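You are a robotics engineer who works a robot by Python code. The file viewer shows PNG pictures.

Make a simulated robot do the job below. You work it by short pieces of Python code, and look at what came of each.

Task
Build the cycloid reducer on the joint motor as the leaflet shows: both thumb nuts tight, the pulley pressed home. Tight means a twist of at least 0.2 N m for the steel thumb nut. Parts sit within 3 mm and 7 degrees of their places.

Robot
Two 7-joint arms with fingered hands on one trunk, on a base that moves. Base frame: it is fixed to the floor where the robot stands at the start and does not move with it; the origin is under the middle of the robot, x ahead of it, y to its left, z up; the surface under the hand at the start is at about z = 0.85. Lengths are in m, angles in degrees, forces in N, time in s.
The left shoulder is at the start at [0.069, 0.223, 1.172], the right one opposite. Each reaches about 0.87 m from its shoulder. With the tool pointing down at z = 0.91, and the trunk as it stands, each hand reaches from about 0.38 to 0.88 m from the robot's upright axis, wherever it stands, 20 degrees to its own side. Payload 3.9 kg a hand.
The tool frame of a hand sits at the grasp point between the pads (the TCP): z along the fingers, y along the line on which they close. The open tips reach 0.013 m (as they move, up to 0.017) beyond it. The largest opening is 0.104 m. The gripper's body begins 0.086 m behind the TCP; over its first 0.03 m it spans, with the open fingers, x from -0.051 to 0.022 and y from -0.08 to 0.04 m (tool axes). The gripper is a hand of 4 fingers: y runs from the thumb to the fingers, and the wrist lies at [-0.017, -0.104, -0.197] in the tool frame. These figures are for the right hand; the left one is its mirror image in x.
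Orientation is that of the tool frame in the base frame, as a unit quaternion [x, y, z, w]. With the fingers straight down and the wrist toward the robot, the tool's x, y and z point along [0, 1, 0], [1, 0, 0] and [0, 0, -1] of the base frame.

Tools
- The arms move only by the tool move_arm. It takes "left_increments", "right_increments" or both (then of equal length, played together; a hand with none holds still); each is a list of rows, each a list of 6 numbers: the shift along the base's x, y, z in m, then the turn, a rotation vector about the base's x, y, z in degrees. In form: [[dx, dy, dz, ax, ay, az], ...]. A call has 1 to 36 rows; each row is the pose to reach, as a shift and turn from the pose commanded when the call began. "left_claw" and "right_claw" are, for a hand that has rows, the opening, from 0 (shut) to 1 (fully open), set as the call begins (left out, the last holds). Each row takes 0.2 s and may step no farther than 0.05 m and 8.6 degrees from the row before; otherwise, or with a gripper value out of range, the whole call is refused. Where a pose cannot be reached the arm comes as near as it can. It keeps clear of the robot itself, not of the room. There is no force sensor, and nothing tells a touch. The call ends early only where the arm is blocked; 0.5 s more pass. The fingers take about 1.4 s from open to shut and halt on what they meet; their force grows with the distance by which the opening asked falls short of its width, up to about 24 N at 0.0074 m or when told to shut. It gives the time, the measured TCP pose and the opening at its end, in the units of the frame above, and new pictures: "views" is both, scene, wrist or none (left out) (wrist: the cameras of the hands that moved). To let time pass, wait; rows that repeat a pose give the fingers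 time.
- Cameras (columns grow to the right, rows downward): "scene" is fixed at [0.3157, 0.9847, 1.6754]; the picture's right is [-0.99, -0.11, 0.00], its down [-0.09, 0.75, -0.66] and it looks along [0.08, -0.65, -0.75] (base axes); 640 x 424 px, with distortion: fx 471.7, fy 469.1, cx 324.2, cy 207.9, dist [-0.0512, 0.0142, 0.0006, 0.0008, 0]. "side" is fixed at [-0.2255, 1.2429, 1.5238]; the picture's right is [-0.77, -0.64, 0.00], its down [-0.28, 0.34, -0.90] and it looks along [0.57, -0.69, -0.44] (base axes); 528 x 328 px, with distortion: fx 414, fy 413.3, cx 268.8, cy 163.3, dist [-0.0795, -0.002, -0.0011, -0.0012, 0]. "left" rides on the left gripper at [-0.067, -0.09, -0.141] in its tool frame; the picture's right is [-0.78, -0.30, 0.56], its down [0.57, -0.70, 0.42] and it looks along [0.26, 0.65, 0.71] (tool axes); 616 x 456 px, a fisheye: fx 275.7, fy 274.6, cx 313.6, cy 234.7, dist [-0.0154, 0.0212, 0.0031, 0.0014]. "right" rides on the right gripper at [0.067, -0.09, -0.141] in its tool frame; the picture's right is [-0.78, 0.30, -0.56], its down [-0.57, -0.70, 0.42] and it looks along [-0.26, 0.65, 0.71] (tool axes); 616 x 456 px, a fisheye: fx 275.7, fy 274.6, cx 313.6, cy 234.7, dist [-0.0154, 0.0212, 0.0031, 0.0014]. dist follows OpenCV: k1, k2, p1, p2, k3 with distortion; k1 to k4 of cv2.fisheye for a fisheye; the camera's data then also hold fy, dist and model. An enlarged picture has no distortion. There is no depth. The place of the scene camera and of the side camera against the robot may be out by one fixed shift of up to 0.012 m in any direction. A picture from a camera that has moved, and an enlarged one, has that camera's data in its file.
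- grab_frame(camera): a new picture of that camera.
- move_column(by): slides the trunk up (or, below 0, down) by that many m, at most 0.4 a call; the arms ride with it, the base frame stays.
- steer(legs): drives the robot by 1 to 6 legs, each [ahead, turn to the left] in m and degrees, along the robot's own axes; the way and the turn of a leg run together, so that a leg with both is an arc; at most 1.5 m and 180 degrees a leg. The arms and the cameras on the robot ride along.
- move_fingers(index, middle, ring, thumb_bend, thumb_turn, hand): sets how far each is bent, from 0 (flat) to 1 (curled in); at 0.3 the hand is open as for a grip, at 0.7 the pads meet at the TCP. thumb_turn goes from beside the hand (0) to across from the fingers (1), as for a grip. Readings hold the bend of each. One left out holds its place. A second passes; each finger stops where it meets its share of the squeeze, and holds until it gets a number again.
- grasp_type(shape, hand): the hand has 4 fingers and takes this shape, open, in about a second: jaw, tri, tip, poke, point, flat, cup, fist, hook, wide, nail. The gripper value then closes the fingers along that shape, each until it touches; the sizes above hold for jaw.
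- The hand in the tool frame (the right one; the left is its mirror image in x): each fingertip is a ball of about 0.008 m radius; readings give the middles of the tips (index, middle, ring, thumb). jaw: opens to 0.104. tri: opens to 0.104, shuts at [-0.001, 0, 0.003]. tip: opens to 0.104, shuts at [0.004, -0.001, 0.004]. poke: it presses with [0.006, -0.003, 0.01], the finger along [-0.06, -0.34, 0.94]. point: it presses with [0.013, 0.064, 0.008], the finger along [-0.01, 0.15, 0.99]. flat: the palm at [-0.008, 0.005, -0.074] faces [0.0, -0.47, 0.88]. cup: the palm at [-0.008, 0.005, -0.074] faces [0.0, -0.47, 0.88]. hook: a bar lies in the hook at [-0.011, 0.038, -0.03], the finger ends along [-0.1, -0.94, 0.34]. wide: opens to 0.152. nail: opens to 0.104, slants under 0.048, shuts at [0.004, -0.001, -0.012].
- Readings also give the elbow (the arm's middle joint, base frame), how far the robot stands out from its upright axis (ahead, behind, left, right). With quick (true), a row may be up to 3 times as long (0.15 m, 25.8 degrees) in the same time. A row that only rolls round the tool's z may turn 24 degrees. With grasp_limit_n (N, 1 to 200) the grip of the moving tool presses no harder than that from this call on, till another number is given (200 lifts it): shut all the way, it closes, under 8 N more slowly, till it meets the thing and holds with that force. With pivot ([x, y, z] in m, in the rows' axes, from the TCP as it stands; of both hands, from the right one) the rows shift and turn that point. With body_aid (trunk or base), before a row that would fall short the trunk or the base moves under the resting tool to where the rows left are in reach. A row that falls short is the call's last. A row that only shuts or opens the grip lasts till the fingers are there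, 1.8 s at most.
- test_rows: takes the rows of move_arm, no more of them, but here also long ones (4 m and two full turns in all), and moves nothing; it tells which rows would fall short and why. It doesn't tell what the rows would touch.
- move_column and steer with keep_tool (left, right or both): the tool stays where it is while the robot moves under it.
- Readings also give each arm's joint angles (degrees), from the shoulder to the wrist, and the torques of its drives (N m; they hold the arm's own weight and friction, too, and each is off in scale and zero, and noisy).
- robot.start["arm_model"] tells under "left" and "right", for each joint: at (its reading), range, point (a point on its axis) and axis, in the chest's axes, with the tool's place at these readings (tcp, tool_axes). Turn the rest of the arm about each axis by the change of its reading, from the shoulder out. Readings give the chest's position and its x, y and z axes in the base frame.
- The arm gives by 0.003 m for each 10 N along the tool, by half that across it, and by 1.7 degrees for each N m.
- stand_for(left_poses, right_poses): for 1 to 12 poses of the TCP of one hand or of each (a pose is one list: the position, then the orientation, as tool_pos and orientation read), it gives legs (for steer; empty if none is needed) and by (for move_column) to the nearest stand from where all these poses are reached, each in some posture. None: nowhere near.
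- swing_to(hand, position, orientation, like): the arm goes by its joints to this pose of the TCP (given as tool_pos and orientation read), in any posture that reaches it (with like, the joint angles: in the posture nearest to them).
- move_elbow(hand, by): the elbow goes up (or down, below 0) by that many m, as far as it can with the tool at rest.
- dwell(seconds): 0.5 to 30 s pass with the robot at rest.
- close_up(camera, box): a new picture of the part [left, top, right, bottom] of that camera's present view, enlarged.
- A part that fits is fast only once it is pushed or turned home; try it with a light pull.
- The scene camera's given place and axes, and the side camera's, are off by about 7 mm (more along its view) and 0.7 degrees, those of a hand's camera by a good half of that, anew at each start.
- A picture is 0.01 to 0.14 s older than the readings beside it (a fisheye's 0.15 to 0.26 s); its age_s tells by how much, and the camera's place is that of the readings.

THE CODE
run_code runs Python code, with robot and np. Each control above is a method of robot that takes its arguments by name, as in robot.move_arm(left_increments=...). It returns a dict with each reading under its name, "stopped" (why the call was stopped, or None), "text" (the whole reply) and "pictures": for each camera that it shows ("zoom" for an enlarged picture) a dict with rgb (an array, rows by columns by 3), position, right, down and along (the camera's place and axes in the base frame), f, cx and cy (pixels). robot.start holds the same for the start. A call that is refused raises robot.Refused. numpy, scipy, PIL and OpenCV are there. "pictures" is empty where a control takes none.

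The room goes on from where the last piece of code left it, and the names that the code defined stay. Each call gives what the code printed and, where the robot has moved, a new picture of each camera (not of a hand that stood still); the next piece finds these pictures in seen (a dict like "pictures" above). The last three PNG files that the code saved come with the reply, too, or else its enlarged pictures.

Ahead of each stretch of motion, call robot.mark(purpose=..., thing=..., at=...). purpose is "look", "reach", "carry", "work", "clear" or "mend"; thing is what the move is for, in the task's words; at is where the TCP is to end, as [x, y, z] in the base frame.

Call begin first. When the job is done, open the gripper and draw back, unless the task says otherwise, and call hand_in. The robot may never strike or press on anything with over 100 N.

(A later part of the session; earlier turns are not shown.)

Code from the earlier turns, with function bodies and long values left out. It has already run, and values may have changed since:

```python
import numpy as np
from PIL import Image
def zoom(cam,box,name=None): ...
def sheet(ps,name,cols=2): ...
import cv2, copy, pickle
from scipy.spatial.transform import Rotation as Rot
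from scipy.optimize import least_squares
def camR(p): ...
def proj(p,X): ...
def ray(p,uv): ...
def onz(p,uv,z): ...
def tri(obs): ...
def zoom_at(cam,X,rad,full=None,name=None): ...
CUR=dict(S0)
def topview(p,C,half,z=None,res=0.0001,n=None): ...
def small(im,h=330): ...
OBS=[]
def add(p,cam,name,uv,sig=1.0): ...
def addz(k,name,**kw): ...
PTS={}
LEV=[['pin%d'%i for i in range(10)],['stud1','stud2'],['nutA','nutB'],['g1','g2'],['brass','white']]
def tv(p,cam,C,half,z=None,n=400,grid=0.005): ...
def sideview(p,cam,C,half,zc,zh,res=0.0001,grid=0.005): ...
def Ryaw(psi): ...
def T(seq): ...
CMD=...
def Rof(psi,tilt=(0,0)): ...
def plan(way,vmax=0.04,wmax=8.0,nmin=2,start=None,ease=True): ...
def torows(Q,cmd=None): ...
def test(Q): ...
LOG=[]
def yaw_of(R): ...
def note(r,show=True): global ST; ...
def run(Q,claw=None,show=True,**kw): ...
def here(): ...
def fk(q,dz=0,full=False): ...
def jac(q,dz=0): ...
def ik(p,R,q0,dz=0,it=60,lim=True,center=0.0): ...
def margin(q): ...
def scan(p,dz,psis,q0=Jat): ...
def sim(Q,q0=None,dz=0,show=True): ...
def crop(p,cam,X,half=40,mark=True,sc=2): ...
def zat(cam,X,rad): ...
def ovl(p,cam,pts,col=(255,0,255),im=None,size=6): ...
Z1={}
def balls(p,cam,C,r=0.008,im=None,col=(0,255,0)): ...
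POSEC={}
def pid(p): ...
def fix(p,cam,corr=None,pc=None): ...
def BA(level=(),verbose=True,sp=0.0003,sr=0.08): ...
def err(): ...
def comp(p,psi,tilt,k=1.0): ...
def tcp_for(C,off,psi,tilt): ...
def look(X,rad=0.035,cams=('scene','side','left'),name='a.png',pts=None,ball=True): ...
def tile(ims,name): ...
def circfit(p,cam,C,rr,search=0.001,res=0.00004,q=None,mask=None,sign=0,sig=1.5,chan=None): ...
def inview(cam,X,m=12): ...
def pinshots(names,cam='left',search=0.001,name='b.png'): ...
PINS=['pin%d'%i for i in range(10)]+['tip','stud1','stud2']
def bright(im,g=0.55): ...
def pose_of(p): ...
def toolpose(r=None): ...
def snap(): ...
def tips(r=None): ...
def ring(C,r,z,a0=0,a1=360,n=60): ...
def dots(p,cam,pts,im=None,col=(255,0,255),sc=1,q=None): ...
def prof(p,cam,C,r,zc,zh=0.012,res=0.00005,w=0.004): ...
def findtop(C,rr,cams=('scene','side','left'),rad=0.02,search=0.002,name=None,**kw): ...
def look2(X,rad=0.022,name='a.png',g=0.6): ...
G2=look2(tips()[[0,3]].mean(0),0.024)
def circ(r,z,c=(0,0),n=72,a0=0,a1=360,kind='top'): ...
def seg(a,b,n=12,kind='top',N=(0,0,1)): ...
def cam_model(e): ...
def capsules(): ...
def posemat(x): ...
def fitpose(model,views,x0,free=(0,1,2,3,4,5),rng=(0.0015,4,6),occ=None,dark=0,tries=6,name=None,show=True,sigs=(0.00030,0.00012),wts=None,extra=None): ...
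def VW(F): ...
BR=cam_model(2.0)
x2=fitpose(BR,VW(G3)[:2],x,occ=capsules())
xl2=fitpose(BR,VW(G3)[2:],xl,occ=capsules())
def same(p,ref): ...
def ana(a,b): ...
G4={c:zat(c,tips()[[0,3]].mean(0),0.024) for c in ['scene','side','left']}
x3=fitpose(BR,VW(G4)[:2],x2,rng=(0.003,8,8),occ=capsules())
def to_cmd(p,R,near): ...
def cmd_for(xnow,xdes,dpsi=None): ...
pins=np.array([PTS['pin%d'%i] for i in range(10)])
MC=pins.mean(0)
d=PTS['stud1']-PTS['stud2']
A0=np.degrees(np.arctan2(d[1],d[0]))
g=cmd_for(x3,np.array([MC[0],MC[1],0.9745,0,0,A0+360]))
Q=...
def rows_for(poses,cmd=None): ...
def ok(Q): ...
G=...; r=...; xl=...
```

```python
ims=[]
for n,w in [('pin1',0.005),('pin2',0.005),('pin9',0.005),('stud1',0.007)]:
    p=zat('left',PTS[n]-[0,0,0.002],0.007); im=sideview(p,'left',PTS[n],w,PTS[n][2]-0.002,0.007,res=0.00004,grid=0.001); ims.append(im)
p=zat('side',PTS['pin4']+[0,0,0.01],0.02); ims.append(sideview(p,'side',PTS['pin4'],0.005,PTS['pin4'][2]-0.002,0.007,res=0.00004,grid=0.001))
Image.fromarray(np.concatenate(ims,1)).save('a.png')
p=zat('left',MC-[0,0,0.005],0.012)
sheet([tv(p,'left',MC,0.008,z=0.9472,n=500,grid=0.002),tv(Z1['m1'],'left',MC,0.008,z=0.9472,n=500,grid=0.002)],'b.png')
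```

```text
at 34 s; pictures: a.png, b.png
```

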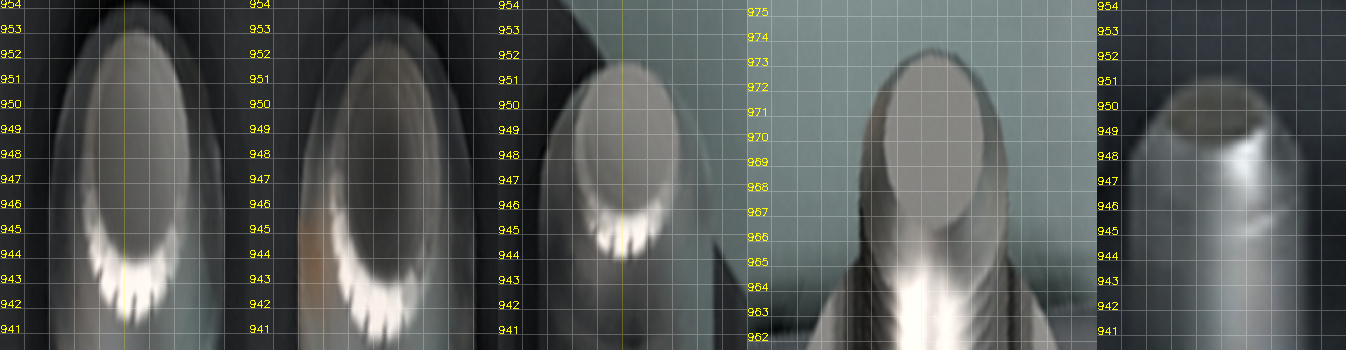

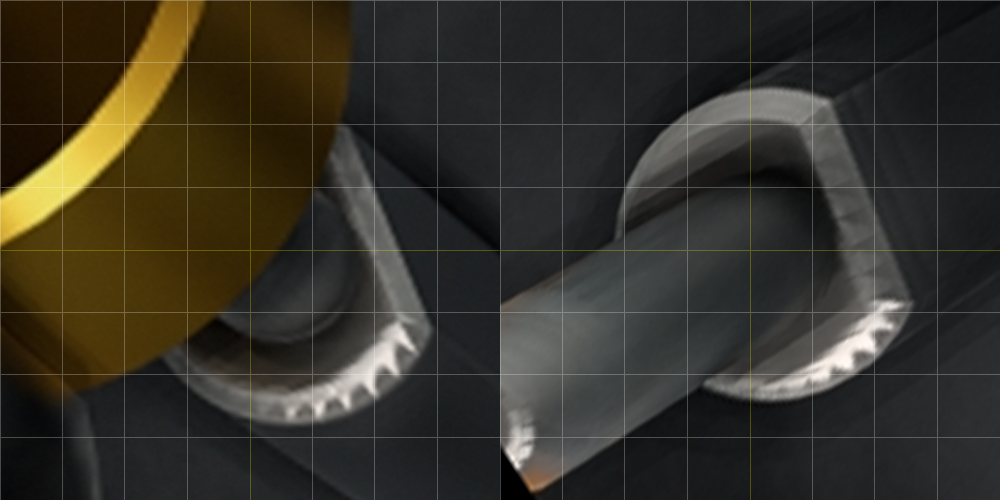

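```python
RAD={**{'pin%d'%i:(0.00205,0.00215) for i in range(10)},'stud1':(0.00195,0.00205),'stud2':(0.00195,0.00205),'tip':(0.00143,0.00155),
     'nutA':(0.0032,0.0037),'nutB':(0.0032,0.0037),'carrier':(0.0027,0.0033),'g1':(0.0032,0.0040),'g2':(0.0032,0.0040)}
new=[];ims=[]
for p,c,n,uv,s in OBS:
    if n in RAD and (n.startswith('pin') or n.startswith('stud') or n=='tip') and c!='side':
        q=fix(p,c); C=onz(q,uv,PTS[n][2])[0]; ppm=p['f']/np.linalg.norm(C-q['position'])
        X,r_,sc,im=circfit(p,c,C,RAD[n],0.0005,sig=max(1.5,0.5/ppm/0.00004)); uv2=proj(q,X)[0]
        ims.append(cv2.resize(im,(100,100))); new.append((p,c,n,uv2,max(0.6,ppm*0.00006)))
    else: new.append((p,c,n,uv,s))
OBS[:]=new
def shots(names,search=0.0025,name='b.png'):
    out={}; ims=[]
    for n in names:
        if not inview('left',PTS[n]): continue
        p=zat('left',PTS[n],0.007); X,rad,sc,im=circfit(p,'left',PTS[n],RAD[n],search)
        out[n]=(p,proj(fix(p,'left'),X)[0],X-PTS[n],sc); print(n,np.round((X-PTS[n])[:2]*1000,2),'r %.2f s %.1f'%(rad*1000,sc),end=' | ')
        im=cv2.resize(im,(150,150)); cv2.putText(im,n,(2,12),0,0.4,(255,255,0),1); ims.append(im)
    if ims and name: sheet(ims,name,cols=8)
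    return out
sheet(ims,'a.png',cols=12)
o=shots(PINS+['nutA','nutB','g1','g2'])
```

```text
pin0 [-0.33 -0.58] r 2.15 s 3.4 | pin1 [-0.2  -0.76] r 2.15 s 3.6 | pin2 [-0.18 -1.08] r 2.15 s 3.1 | pin3 [-0.04 -1.48] r 2.15 s 2.6 | pin4 [1.06 0.31] r 2.09 s 0.8 | pin5 [ 0.32 -2.55] r 2.05 s 1.3 | pin6 [-0.83 -0.7 ] r 2.08 s 2.6 | pin7 [ 2.11 -2.13] r 2.15 s 1.7 | pin8 [-0.95 -1.26] r 2.06 s 2.3 | pin9 [-0.26 -0.35] r 2.05 s 3.0 | tip [-1.89  1.7 ] r 1.48 s 1.9 | stud1 [-0.17 -0.56] r 1.96 s 3.4 | stud2 [0.49 0.74] r 2.00 s 0.5 | nutA [0.62 0.41] r 3.68 s 4.0 | nutB [-0.89  0.23] r 3.41 s 4.1 | g1 [-2.7   2.43] r 3.27 s 2.4 | g2 [-2.49  1.61] r 3.29 s 2.4 |
at 34 s; pictures: a.png, b.png
```

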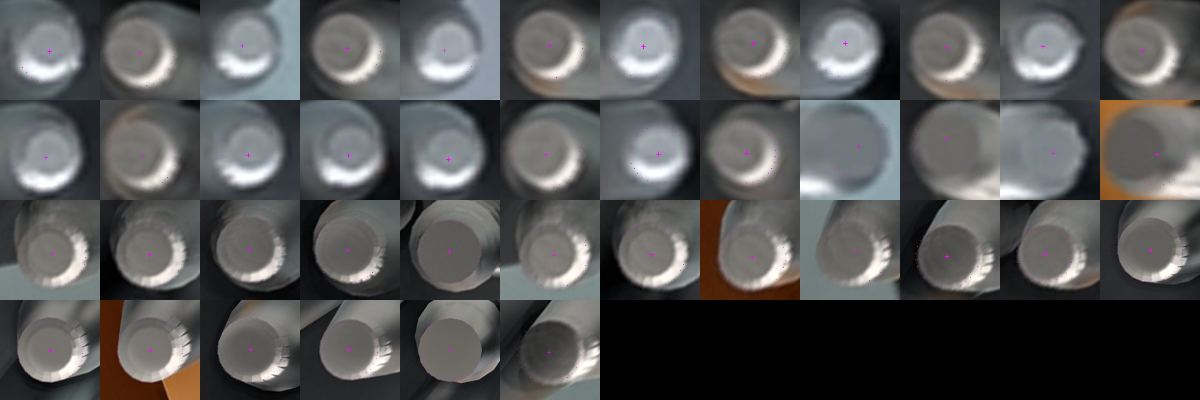

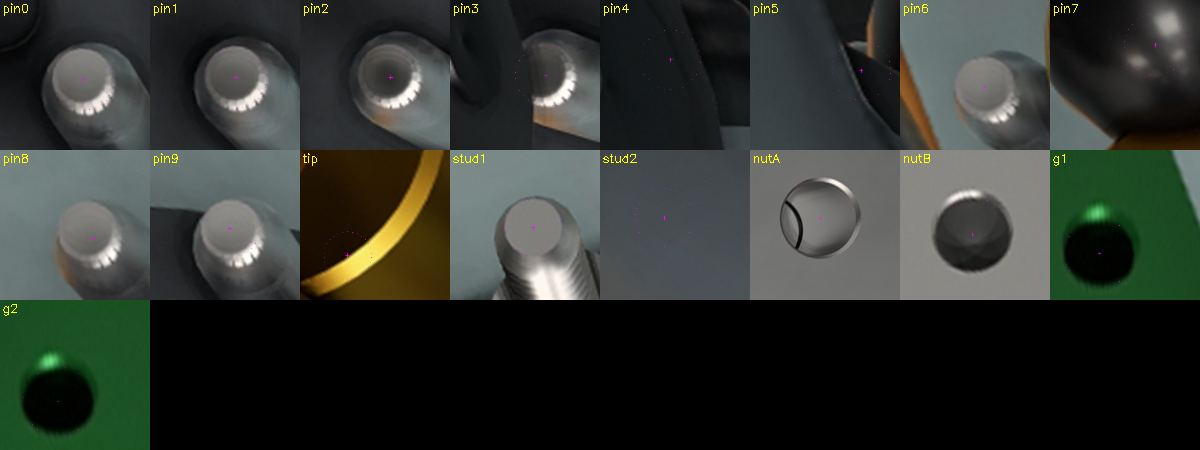

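```python
cl=[o_ for o_ in OBS if o_[2]=='pin1' and o_[1]=='left']
p=cl[-1][0]; q=fix(p,'left'); print(p['f']/np.linalg.norm(PTS['pin1']-q['position']), np.degrees(np.arcsin((q['position']-PTS['pin1'])[2]/np.linalg.norm(PTS['pin1']-q['position']))))
a=sideview(p,'left',PTS['pin1'],0.005,PTS['pin1'][2]-0.002,0.006,res=0.00002,grid=0.001)
p2=o['pin1'][0]; q2=fix(p2,'left'); print(np.degrees(np.arcsin((q2['position']-PTS['pin1'])[2]/np.linalg.norm(PTS['pin1']-q2['position']))))
b=tv(p2,'left',PTS['pin1'],0.006,n=600,grid=0.001)
Image.fromarray(np.concatenate([a[:600],b[:a.shape[0]]],1)).save('a.png')
```

```text
22280.025879940258 45.48743666333867
67.8557843438999
at 34 s; pictures: a.png
```

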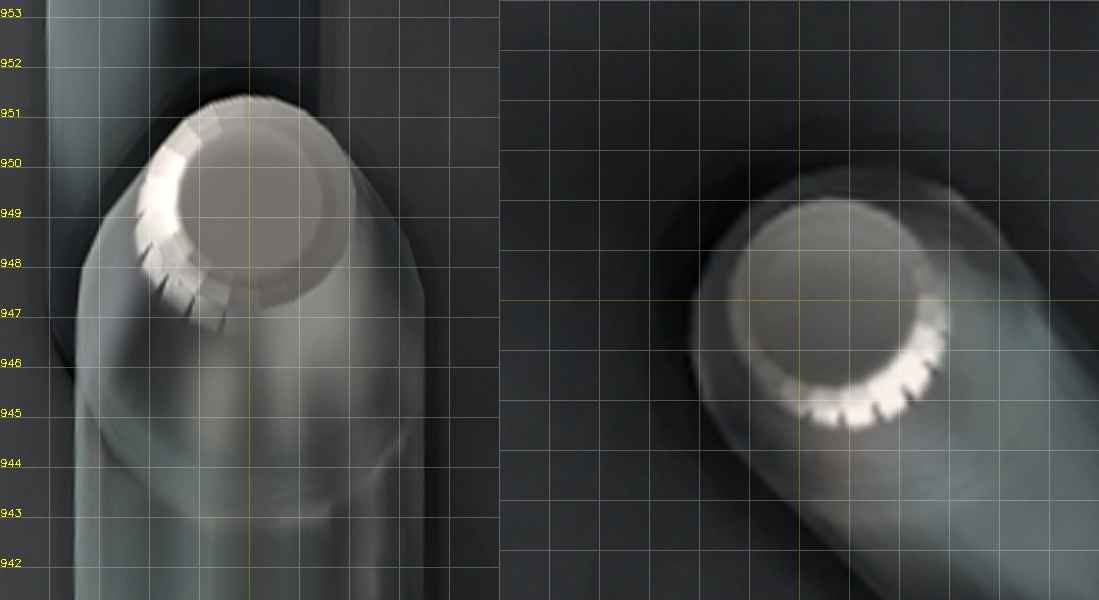

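```python
def pinfit(p,c,C,n,search):
    q=fix(p,c); d=q['position']-C; az=np.arctan2(d[1],d[0]); ppm=p['f']/np.linalg.norm(d)
    if n.startswith('pin') or n.startswith('stud') or n=='tip':
        r0={'p':0.0021,'s':0.002,'t':0.0015}[n[0]]
        return circfit(p,c,C,(r0,r0+1e-6),search,mask=lambda t:np.cos(t-az)<0.35,sig=max(1.5,0.5/ppm/0.00004))
    return circfit(p,c,C,RAD[n],search)
def shots(names,search=0.0025,name='b.png'):
    out={}; ims=[]
    for n in names:
        if not inview('left',PTS[n]): continue
        p=zat('left',PTS[n],0.007); X,rad,sc,im=pinfit(p,'left',PTS[n],n,search)
        out[n]=(p,proj(fix(p,'left'),X)[0],X-PTS[n],sc); print(n,np.round((X-PTS[n])[:2]*1000,2),'s %.1f'%sc,end=' | ')
        im=cv2.resize(im,(130,130)); cv2.putText(im,n,(2,12),0,0.4,(255,255,0),1); ims.append(im)
    print()
    if ims and name: sheet(ims,name,cols=8)
    return out
new=[]
for p,c,n,uv,s in OBS:
    if (n.startswith('pin') or n.startswith('stud') or n=='tip') and c!='side':
        q=fix(p,c); C=onz(q,uv,PTS[n][2])[0]; ppm=p['f']/np.linalg.norm(C-q['position'])
        X,r_,sc,im=pinfit(p,c,C,n,0.0006); new.append((p,c,n,proj(q,X)[0],max(0.7,ppm*0.00008)))
    else: new.append((p,c,n,uv,s))
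OBS[:]=new
o=shots(['pin0','pin1','pin2','pin6','pin8','pin9','stud1','nutA','nutB'])
for n in o: add(o[n][0],'left',n,o[n][1],0.8 if n[0]!='n' else 1.2)
s=BA(LEV,sp=0.0008,sr=0.15)
pins=np.array([PTS['pin%d'%i] for i in range(10)]); MC=pins.mean(0)
print(MC,PTS['tip'],(PTS['stud1']+PTS['stud2'])/2,np.linalg.norm((pins-MC)[:,:2],axis=1)*1000,(np.degrees(np.arctan2(*(pins-MC)[:,[1,0]].T))+36*np.arange(10)+180)%360-180)
x=fitpose(BR,VW(G)[1:],xl,rng=(0.0015,3,3),occ=capsules(),wts=[1,1]); xl=fitpose(BR,VW(G)[2:],xl,rng=(0.0015,3,3),occ=capsules())
```

```text
pin0 [-0.27 -0.52] s 4.0 | pin1 [-0.08 -0.7 ] s 4.0 | pin2 [ 0.07 -0.94] s 2.9 | pin6 [-0.86 -0.72] s 2.6 | pin8 [-0.47 -0.93] s 2.5 | pin9 [-0.34 -0.4 ] s 3.5 | stud1 [-0.21 -0.58] s 3.7 | nutA [0.62 0.41] s 4.0 | nutB [-0.89  0.23] s 4.0 | 
rms 0.6223271113389585 known [ 0.5 -1.  -0.5 -0.3  0.  -0.5 -0.4 -0.1  0.4  0.3  0.9 -0.4 -0.1  0.4 -1.1  0.  -0.5  0.2  0.8  0.2  0.5  0.2 -0.3  0.1  0.5  0.2 -0.4 -0.3]
 bad left stud1 [2.3602 2.744 ]
scene [0.1215 0.1835 0.8789] [1.0467 4.1983 9.449 ]
side [-0.2243  0.0713 -0.2972] [-1.2876  6.2294 -0.2362]
left [ 0.23   -0.1851  0.2162] [-1.9164 -4.8462 -4.473 ]
right [ 0.1756  0.0262 -0.4163] [-0.1978 -0.4572 -0.8046]
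 pose [0.3003 0.4971 1.1083] [-0.05  0.   -0.2 ] [0.01 0.41 1.13]
 pose [0.3223 0.387  1.363 ] [0.08 0.02 0.01] [-0.37 -0.47 -0.18]
 pose [0.406  0.4958 1.047 ] [-0.14  0.11 -0.01] [-0.56  0.7  -0.08]
 pose [0.4114 0.4961 1.017 ] [ 0.13 -0.03  0.16] [ 0.35 -0.69 -0.3 ]
[0.3597 0.5722 0.9495] [0.3596 0.5723 0.9591] [0.3598 0.572  0.9708] [32.1426 32.1523 32.192  32.2045 31.9582 32.0971 32.0951 32.0704 32.1149 32.1121] [-67.6826 -67.7097 -67.6071 -67.7302 -68.0637 -67.7043 -67.603  -67.5688 -67.6419 -67.6844]
fit [0.3594 0.5742 0.9757] tilt [1.5 3.6] yaw -68.8 score 9.1 [179, 185]
fit [0.3594 0.5742 0.9757] tilt [1.3 3.3] yaw -69.3 score 9.6 [185]
at 34 s; pictures: b.png
```

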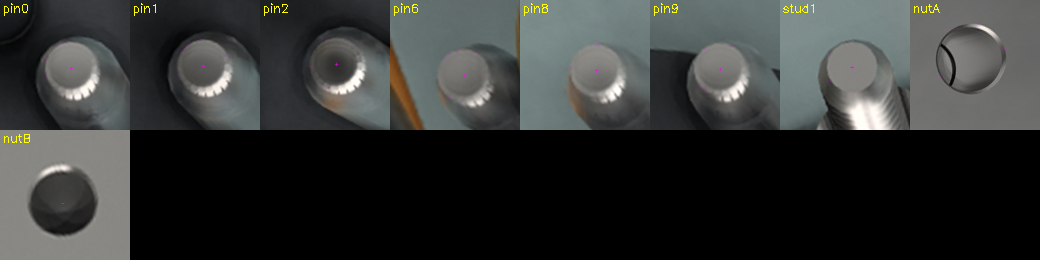

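```python
A0=-67.67; RP=0.0321; ZP=0.9495
for i in range(10): PTS['pin%d'%i]=np.array([MC[0]+RP*np.cos(np.radians(A0-36*i)),MC[1]+RP*np.sin(np.radians(A0-36*i)),ZP])
def reg(names,name=None,minsc=2.3,search=0.0025,quiet=False):
    """correct the present hand-camera pose on fixed features"""
    key=pid(CUR['left']); POSEC.pop(key,None)
    o=shots(names,search,name); o={n:v for n,v in o.items() if v[3]>minsc}
    def res(v,raw=False):
        r=[(proj(fix(p,'left',pc=v),PTS[n])[0]-uv)/(p['f']/np.linalg.norm(PTS[n]-p['position']))/(0.0001 if n[0] in 'pst' else 0.0003) for n,(p,uv,_,_) in o.items()]
        return np.concatenate(r+[v[:3]/np.radians(0.12),v[3:]/0.001])
    s=least_squares(res,np.zeros(6),x_scale=0.001,loss='cauchy',f_scale=3); s=least_squares(res,s.x,x_scale=0.001,loss='cauchy',f_scale=1.5)
    POSEC[key]=s.x; r=res(s.x)[:-6].reshape(-1,2)
    print('reg',np.round(np.degrees(s.x[:3]),2),np.round(s.x[3:]*1000,2),'res',np.round(np.linalg.norm(r,axis=1),1))
xd=np.array([MC[0],MC[1],0.9590,0,0,A0])
g=cmd_for(x,xd); print(g)
Q=plan([(g[0]+[0,0,0.011],g[1],g[2]),g],vmax=0.008,wmax=3)
r=run(Q,show=False); snap(); print(r['time'],r['left_fingertips'])
VIS=['pin0','pin1','pin2','pin9','stud1','nutA','nutB']
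reg(VIS+['pin6','pin8'],name='b.png')
G={c:zat(c,xd[:3]-[0,0,0.006],0.026) for c in ['side','left']}
x=fitpose(BR,VW(G),xd,rng=(0.002,4,4),occ=capsules(),name='a.png'); print((x[:3]-xd[:3])*1000)
```

```text
(array([0.3608, 0.5751, 0.9431]), 22.626156104107835, array([-1.184 , -7.7736]))
tool [0.3603 0.5755 0.9431] yaw 22.69 err mm [-0.4  0.3 -0. ] yaw -0.04 tilt [-0.17 -0.23]
35.2 [[-0.0082, 0.0143, -0.0116], [0.0118, -0.0047, -0.0513], [0.0296, -0.006, -0.0586], [-0.0002, -0.0183, -0.013]]
pin0 [-0.56 -0.81] s 4.5 | pin1 [-0.71 -0.9 ] s 4.1 | pin2 [-0.8  -0.95] s 2.3 | pin9 [-0.53 -0.76] s 2.8 | stud1 [-0.56 -0.82] s 3.2 | nutA [-0.51 -1.16] s 3.8 | nutB [ 0.27 -0.89] s 3.9 | pin6 [-1.11 -2.52] s 1.0 | pin8 [-0.62 -1.97] s 1.9 | 
reg [ 0.    0.15 -0.03] [ 0.87  0.96 -0.47] res [0.5 0.4 1.  0.2 0.5 0.3 0.6]
fit [0.3593 0.5715 0.9581] tilt [-0.2 -0. ] yaw -68.9 score 7.4 [191, 187]
[-0.4167 -0.693  -0.913 ]
at 35 s; pictures: scene, left, side, b.png, a.png
```

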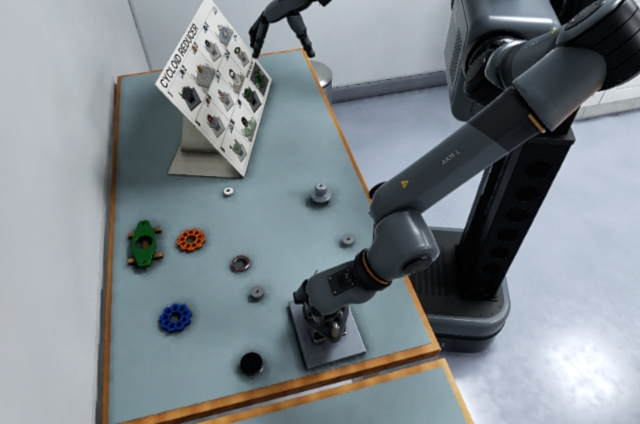

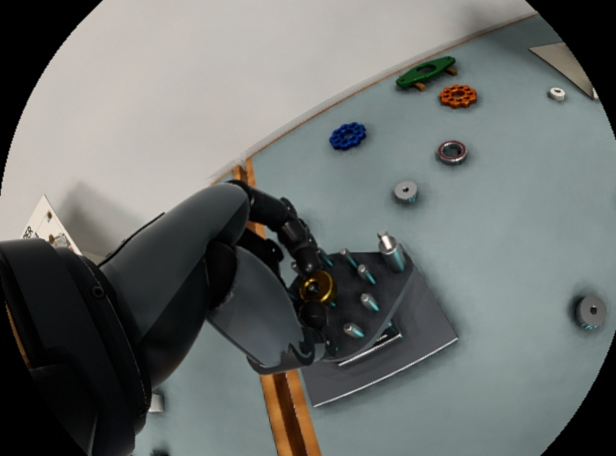

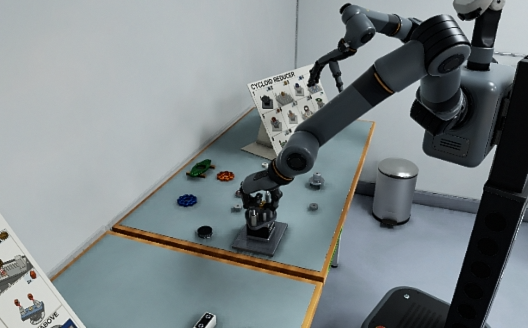

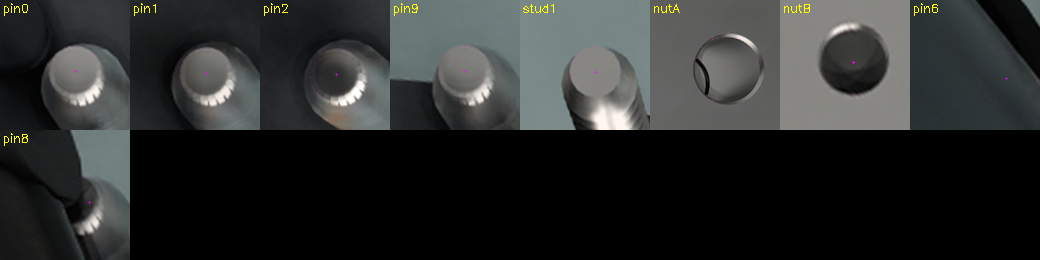

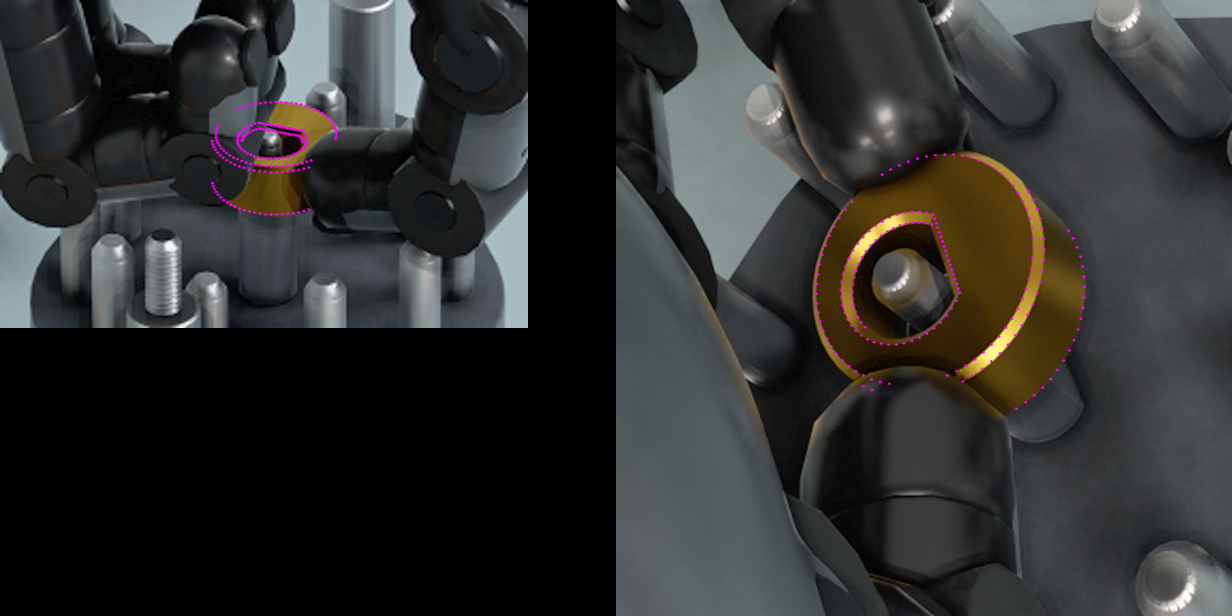

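```python
xd=np.array([MC[0],MC[1],0.9538,0,0,A0]); xx=x.copy(); xx[3:5]=0
g=cmd_for(xx,xd)
Q=np.array([np.r_[g[0]+[0,0,dz],g[1],g[2]] for dz in (0.0042,0.003,0.0015,0)])
r=run(Q,show=False); snap(); print(r['time'],r['left_fingertips'],r['left_joint torques'],LOG[-2]['left_joint torques'])
reg(VIS)
G={c:zat(c,xd[:3]-[0,0,0.003],0.026) for c in ['side','left']}
x=fitpose(BR,VW(G),xd+[0,0,0.001,0,0,0],rng=(0.003,4,4),occ=capsules(),name='a.png'); print((x[:3]-xd[:3])*1000)
```

```text
tool [0.3616 0.5767 0.9412] yaw 24.09 err mm [0.5 0.9 2.3] yaw 0.16 tilt [-0.07 -0.11]
36.2 [[-0.0082, 0.0143, -0.0116], [0.0118, -0.0047, -0.0513], [0.0296, -0.006, -0.0586], [-0.0002, -0.0183, -0.013]] [3.29, 10.17, 5.73, -4.72, -0.74, 0.63, -0.04] [3.78, 12.22, 6.58, -5.3, -0.7, 0.86, 0.04]
pin0 [ 0.43 -0.17] s 4.4 | pin1 [ 0.38 -0.24] s 4.3 | pin2 [-2.65 -2.42] s 2.7 | pin9 [ 0.4  -0.14] s 2.7 | stud1 [ 0.36 -0.14] s 3.3 | nutA [ 0.76 -0.02] s 4.0 | nutB [0.68 0.14] s 4.0 | 
reg [-0.02  0.07 -0.08] [-0.41  0.11  0.08] res [ 0.3  0.4 38.2  0.2  0.2  0.   0.3]
fit [0.3597 0.5722 0.9564] tilt [0.  0.6] yaw -68.5 score 6.9 [177, 177]
[-0.0343 -0.0747  2.6486]
at 36 s; pictures: scene, side, a.png
```

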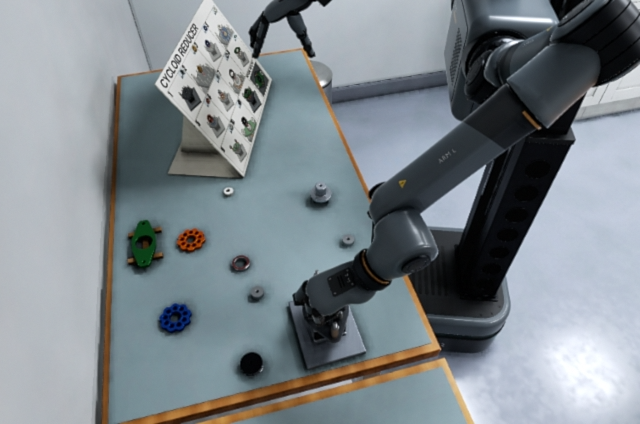

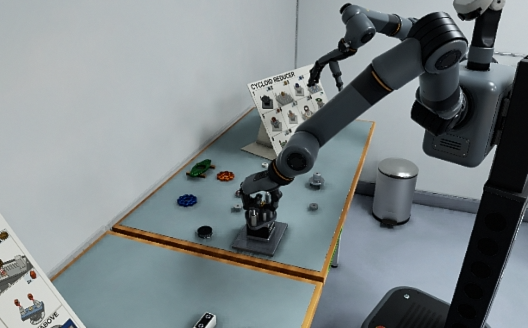

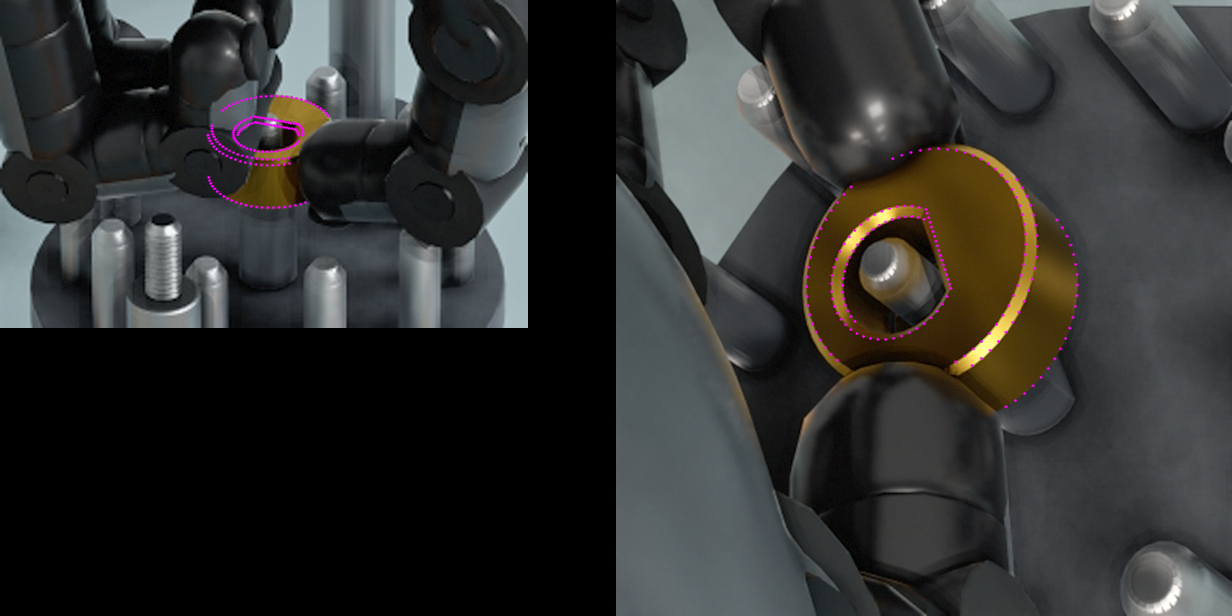

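```python
robot.mark(purpose='clear',thing='brass cam',at=[float(CMD['p'][0]),float(CMD['p'][1]),0.96])
h=here()
r=run([h+[0,0,0.0017,0,0,0]],show=False)
r=run([here(),here()],claw=0.30,show=False); snap(); print(r['time'],r['left_fingertips'])
G={c:zat(c,MC-[0,0,0.008],0.03) for c in ['side','left']}
sheet([bright(G[c]['rgb'],0.7) for c in G],'a.png')
```

```text
tool [0.3611 0.5764 0.9411] yaw 24.08 err mm [-0.   0.5  0.6] yaw 0.17 tilt [ 0.04 -0.14]
38.6 [[-0.0089, 0.0229, -0.0118], [0.0109, -0.0028, -0.0454], [0.0296, -0.0067, -0.0545], [-0.0017, -0.0275, -0.014]]
at 39 s; pictures: scene, left, side, a.png
```

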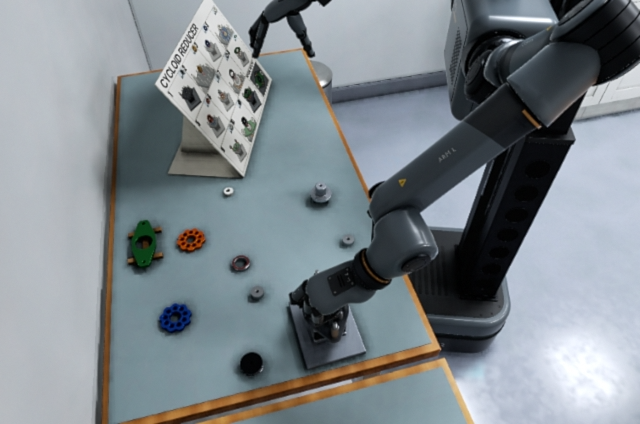

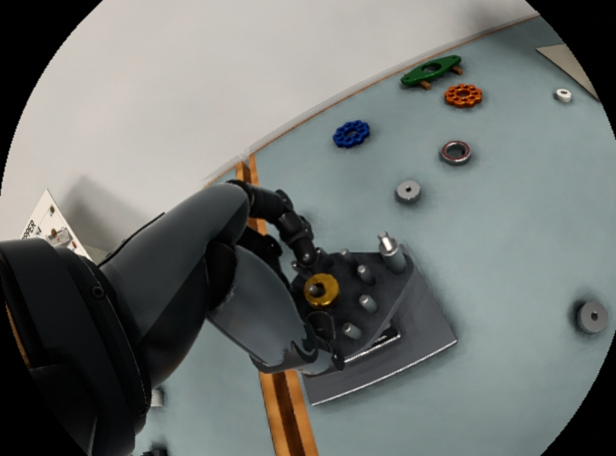

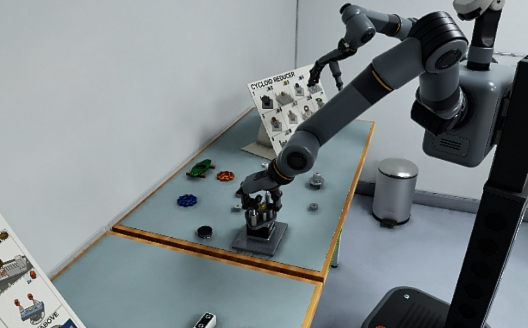

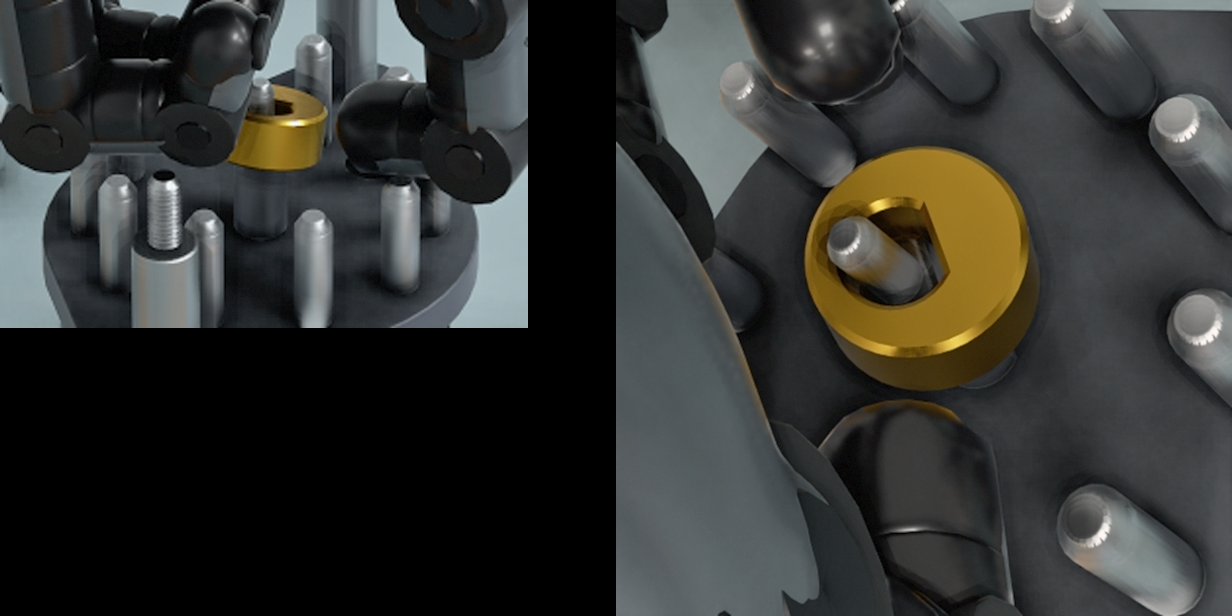

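```python
reg(VIS+['pin8','pin7','pin6'],name='b.png')
x=fitpose(BR,VW(G),[MC[0]+0.001,MC[1]-0.001,0.954,10,0,A0],rng=(0.003,12,10),occ=capsules(),name='a.png',tries=10); print((x[:3]-np.r_[MC[:2],0.9473])*1000); print(posemat(x)[:,2])
print(tips()+POSEC[pid(CUR['left'])][3:])
```

```text
pin0 [-0.67 -0.22] s 4.3 | pin1 [-0.6  -0.28] s 4.2 | pin2 [-0.5  -0.41] s 2.6 | pin9 [-0.78 -0.3 ] s 2.6 | stud1 [-0.9  -0.09] s 3.3 | nutA [-0.06  0.53] s 4.1 | nutB [-0.54  0.11] s 4.2 | pin8 [-1.15 -2.37] s 2.3 | pin7 [-0.79 -0.47] s 2.8 | pin6 [ 1.84 -1.45] s 1.0 | 
reg [-0.    0.11 -0.05] [ 0.29 -0.06  0.83] res [ 0.3  0.2  0.6  0.1  0.8  0.1  0.2 17.2  0.4]
fit [0.3601 0.5699 0.953 ] tilt [15.2  3.3] yaw -66.7 score 6.5 [227, 212]
[ 0.3437 -2.3871  5.687 ]
[ 0.057  -0.2625  0.9632]
[[0.3849 0.579  0.9553]
 [0.3511 0.5904 0.9853]
 [0.3393 0.6068 0.9917]
 [0.3359 0.5652 0.9555]]
at 39 s; pictures: b.png, a.png
```

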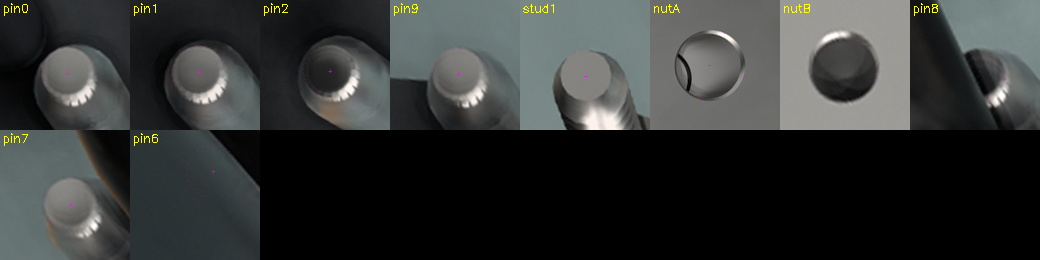

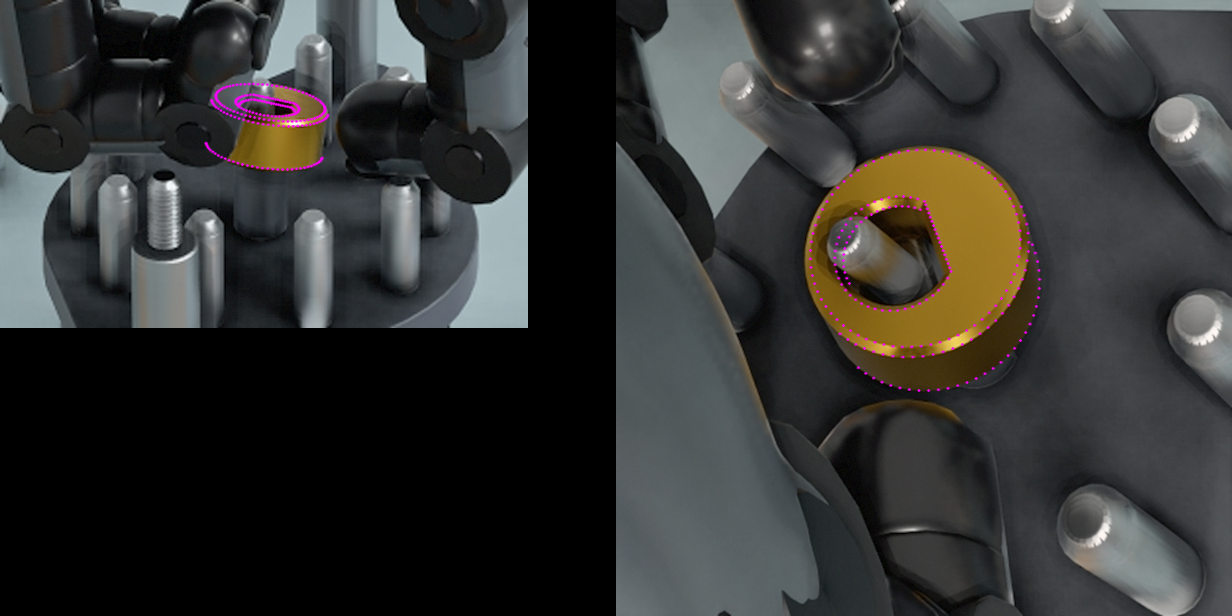

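```python
def ttips():
    """fingertips with the registered hand pose"""
    pc=POSEC.get(pid(CUR['left']),np.zeros(6)); p,R=toolpose(); piv=CUR['left']['position']+0.18*camR(CUR['left'])[:,2]
    return piv+(tips()-piv)@Rot.from_rotvec(pc[:3]).as_matrix().T+pc[3:]
az=np.radians(104); tgt=np.r_[MC[:2]+0.009*np.array([np.cos(az),np.sin(az)]),0.9565]
d=tgt-ttips()[0]; d[2]+=0.0006; print(d)
p0=CMD['p'].copy(); robot.mark(purpose='mend',thing='brass cam',at=[float(v) for v in p0+d])
Q=plan([(p0+[0,0,0.011],CMD['psi']),(p0+d*[0.85,0.85,0]+[0,0,0.013],CMD['psi']),(p0+d+[0,0,0.009],CMD['psi'])],vmax=0.012,ease=False)
Q=np.r_[Q,[np.r_[p0+d+[0,0,dz],CMD['psi'],CMD['tilt']] for dz in (0.007,0.005,0.003,0.0015,0)]]
r=run(Q,show=False); snap(); print(r['time'],r['left_fingertips'],r['left_joint torques'])
G={c:zat(c,MC-[0,0,0.008],0.03) for c in ['scene','side','left']}
tile([bright(G[c]['rgb'],0.7) for c in G],'a.png')
```

```text
[-0.0274  0.002   0.0018]
tool [0.3338 0.5785 0.9473] yaw 23.89 err mm [0.1 0.7 5. ] yaw -0.13 tilt [-0.79  0.57]
40.7 [[-0.0089, 0.0229, -0.0118], [0.0109, -0.0028, -0.0454], [0.0299, -0.0083, -0.0541], [0.0002, -0.0239, -0.0131]] [0.2, 6.98, 4.33, -3.57, -0.42, -0.11, 0.12]
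at 41 s; pictures: scene, left, side, a.png
```

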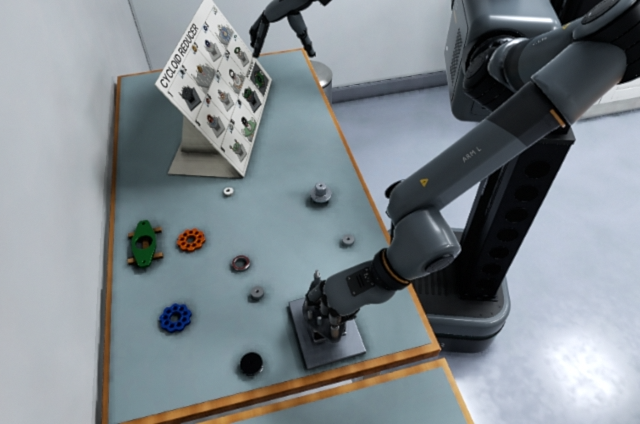

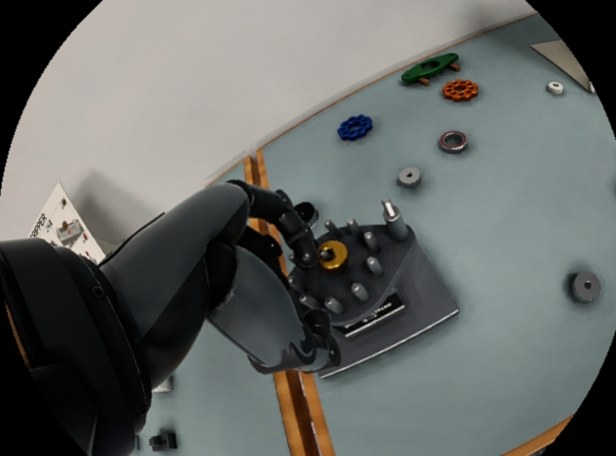

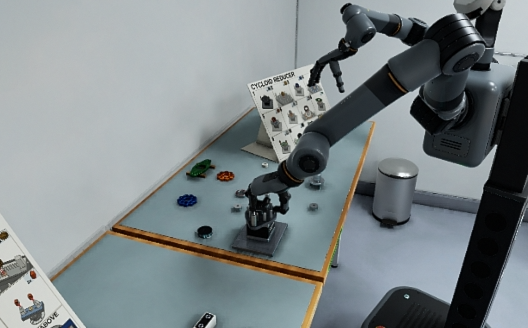

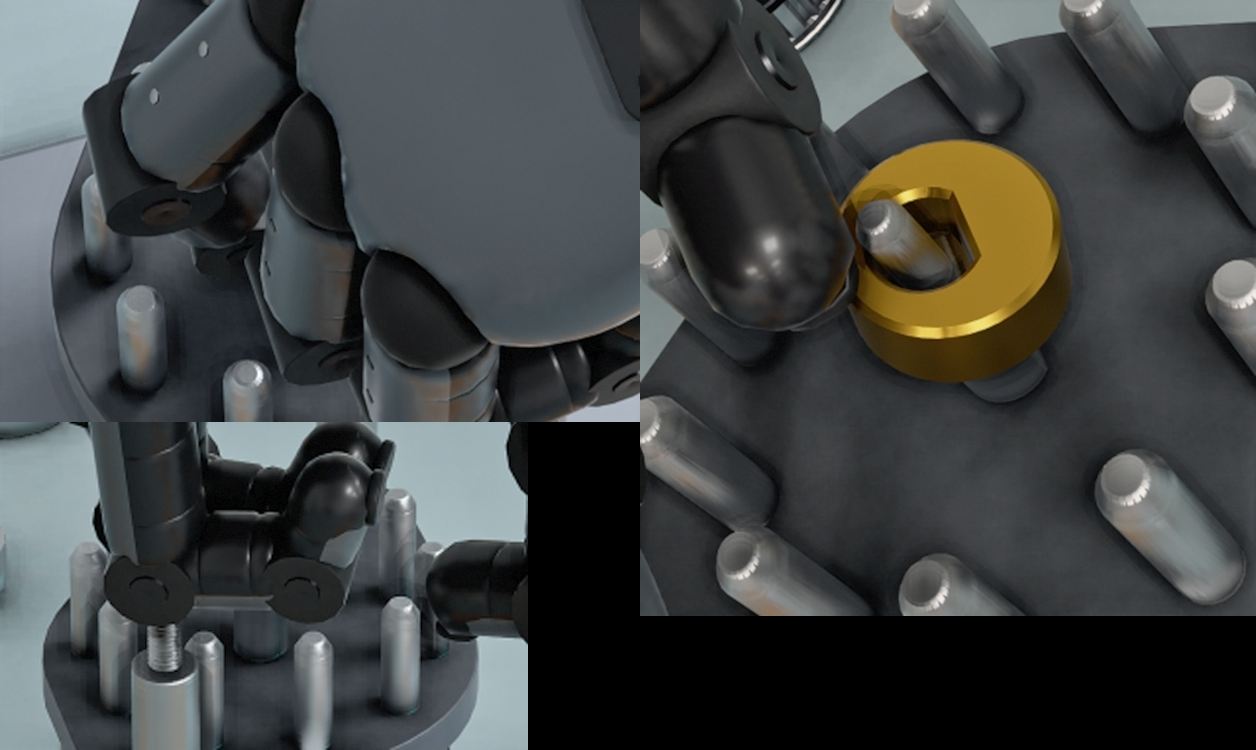

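```python
h=here()
Q=plan([(h[:3]+[0.003,0,0.014],h[3],h[4:]),(h[:3]+[0.022,0.002,0.036],h[3],(0,0))],vmax=0.015)
r=run(Q,show=False)
r=robot.grasp_type(shape='poke',hand='left'); note(r,False); snap(); print(r['left_fingertips'])
reg(VIS+['pin8','pin7','pin6','pin3'],name='b.png')
G={c:zat(c,MC+[0,0,0.008],0.035) for c in ['side','left']}
x=fitpose(BR,VW(G),x,rng=(0.002,6,6),name='a.png',tries=6); print((x[:3]-np.r_[MC[:2],0.9473])*1000); print(posemat(x)[:,2]); print(ttips())
```

```text
tool [0.3542 0.5798 0.9792] yaw 23.99 err mm [-1.5 -0.   0.8] yaw 0.15 tilt [-0.05 -0.19]
[[-0.0074, 0.0013, 0.0048], [0.0112, -0.003, -0.0411], [0.0294, -0.0068, -0.049], [-0.0157, -0.0011, -0.0354]]
pin0 [-1.19 -1.93] s 4.2 | pin1 [-1.19 -2.01] s 3.2 | pin2 [-1.15 -2.08] s 2.9 | pin9 [-1.23 -1.89] s 4.3 | stud1 [-1.24 -1.85] s 3.6 | nutA [-0.89 -1.65] s 3.9 | nutB [-1.12 -1.69] s 4.1 | pin8 [ 2.47 -0.52] s 1.2 | pin7 [0.08 2.83] s 2.1 | pin6 [-1.26 -2.07] s 1.4 | pin3 [-1.33 -1.84] s 2.6 | 
reg [-0.04  0.04 -0.07] [1.2  1.84 0.19] res [0.3 0.7 1.1 0.1 0.5 0.2 0.2 2.3]
fit [0.36   0.5698 0.953 ] tilt [14.8  2.7] yaw -69.5 score 7.3 [228, 206]
[ 0.2947 -2.4181  5.7428]
[ 0.0461 -0.2561  0.9655]
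[[0.3596 0.5755 0.9746]
 [0.348  0.5909 1.0204]
 [0.3372 0.606  1.0283]
 [0.3607 0.567  1.0148]]
at 45 s; pictures: scene, left, side, b.png, a.png
```

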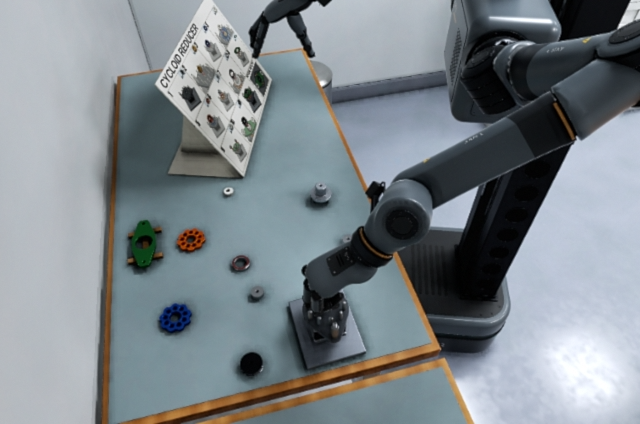

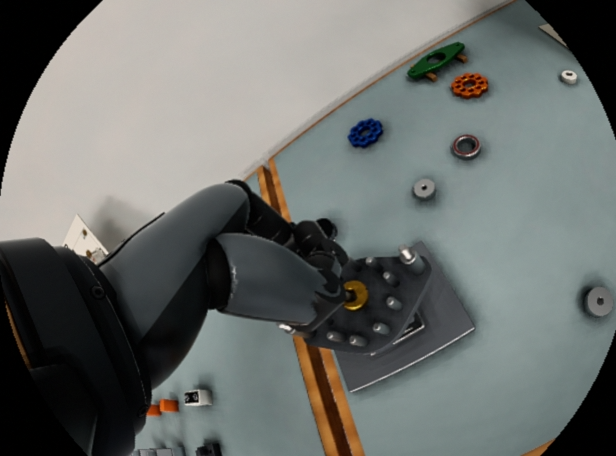

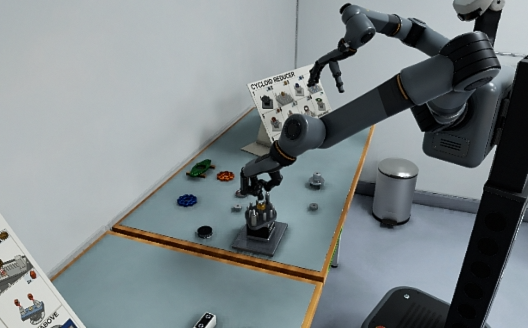

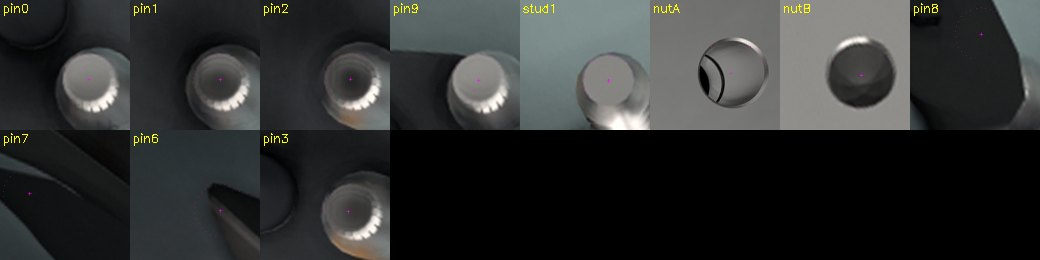

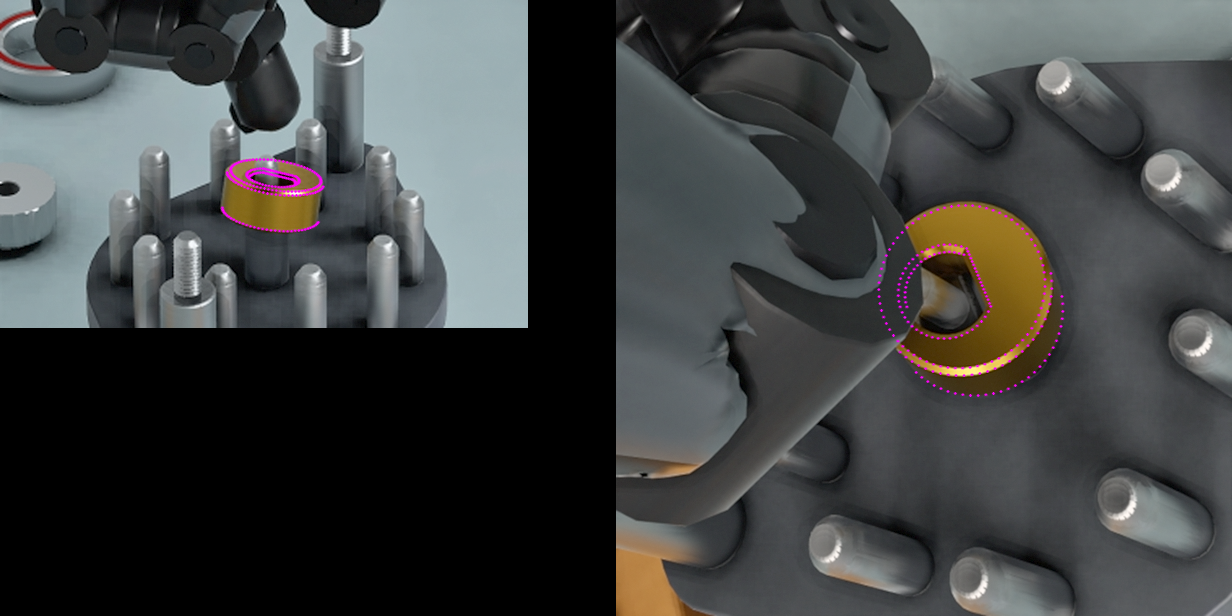

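```python
ti=ttips()[0]; print(proj(fix(G['side'],'side'),ti))
az=np.radians(101); u=np.array([np.cos(az),np.sin(az),0])
path=[(0.0075,0.968),(0.0078,0.9642),(0.0082,0.9622),(0.0092,0.9606),(0.0102,0.9592),(0.0108,0.9572),(0.011,0.955)]
p0=CMD['p'].copy()
Q=np.array([np.r_[p0+np.r_[MC[:2],z]+u*R_-ti,CMD['psi'],CMD['tilt']] for R_,z in path])
robot.mark(purpose='mend',thing='brass cam',at=[float(v) for v in Q[-1,:3]])
r=run(Q,show=False); snap(); print(r['time'],r['left_fingertips'],r['left_joint torques'])
G={c:zat(c,MC-[0,0,0.008],0.03) for c in ['side','left']}
sheet([bright(G[c]['rgb'],0.7) for c in G],'a.png')
```

```text
[[257.0908 105.9847]]
tool [0.3511 0.5887 0.9577] yaw 23.91 err mm [-2.6  1.2 -1. ] yaw 0.07 tilt [-0.17 -0.23]
46.6 [[-0.0075, 0.0003, 0.0027], [0.0115, -0.0033, -0.0463], [0.0298, -0.0075, -0.0539], [-0.0075, -0.0029, -0.0397]] [3.34, 8.52, 8.04, -4.45, -0.85, 0.67, 0.09]
at 47 s; pictures: scene, left, side, a.png
```

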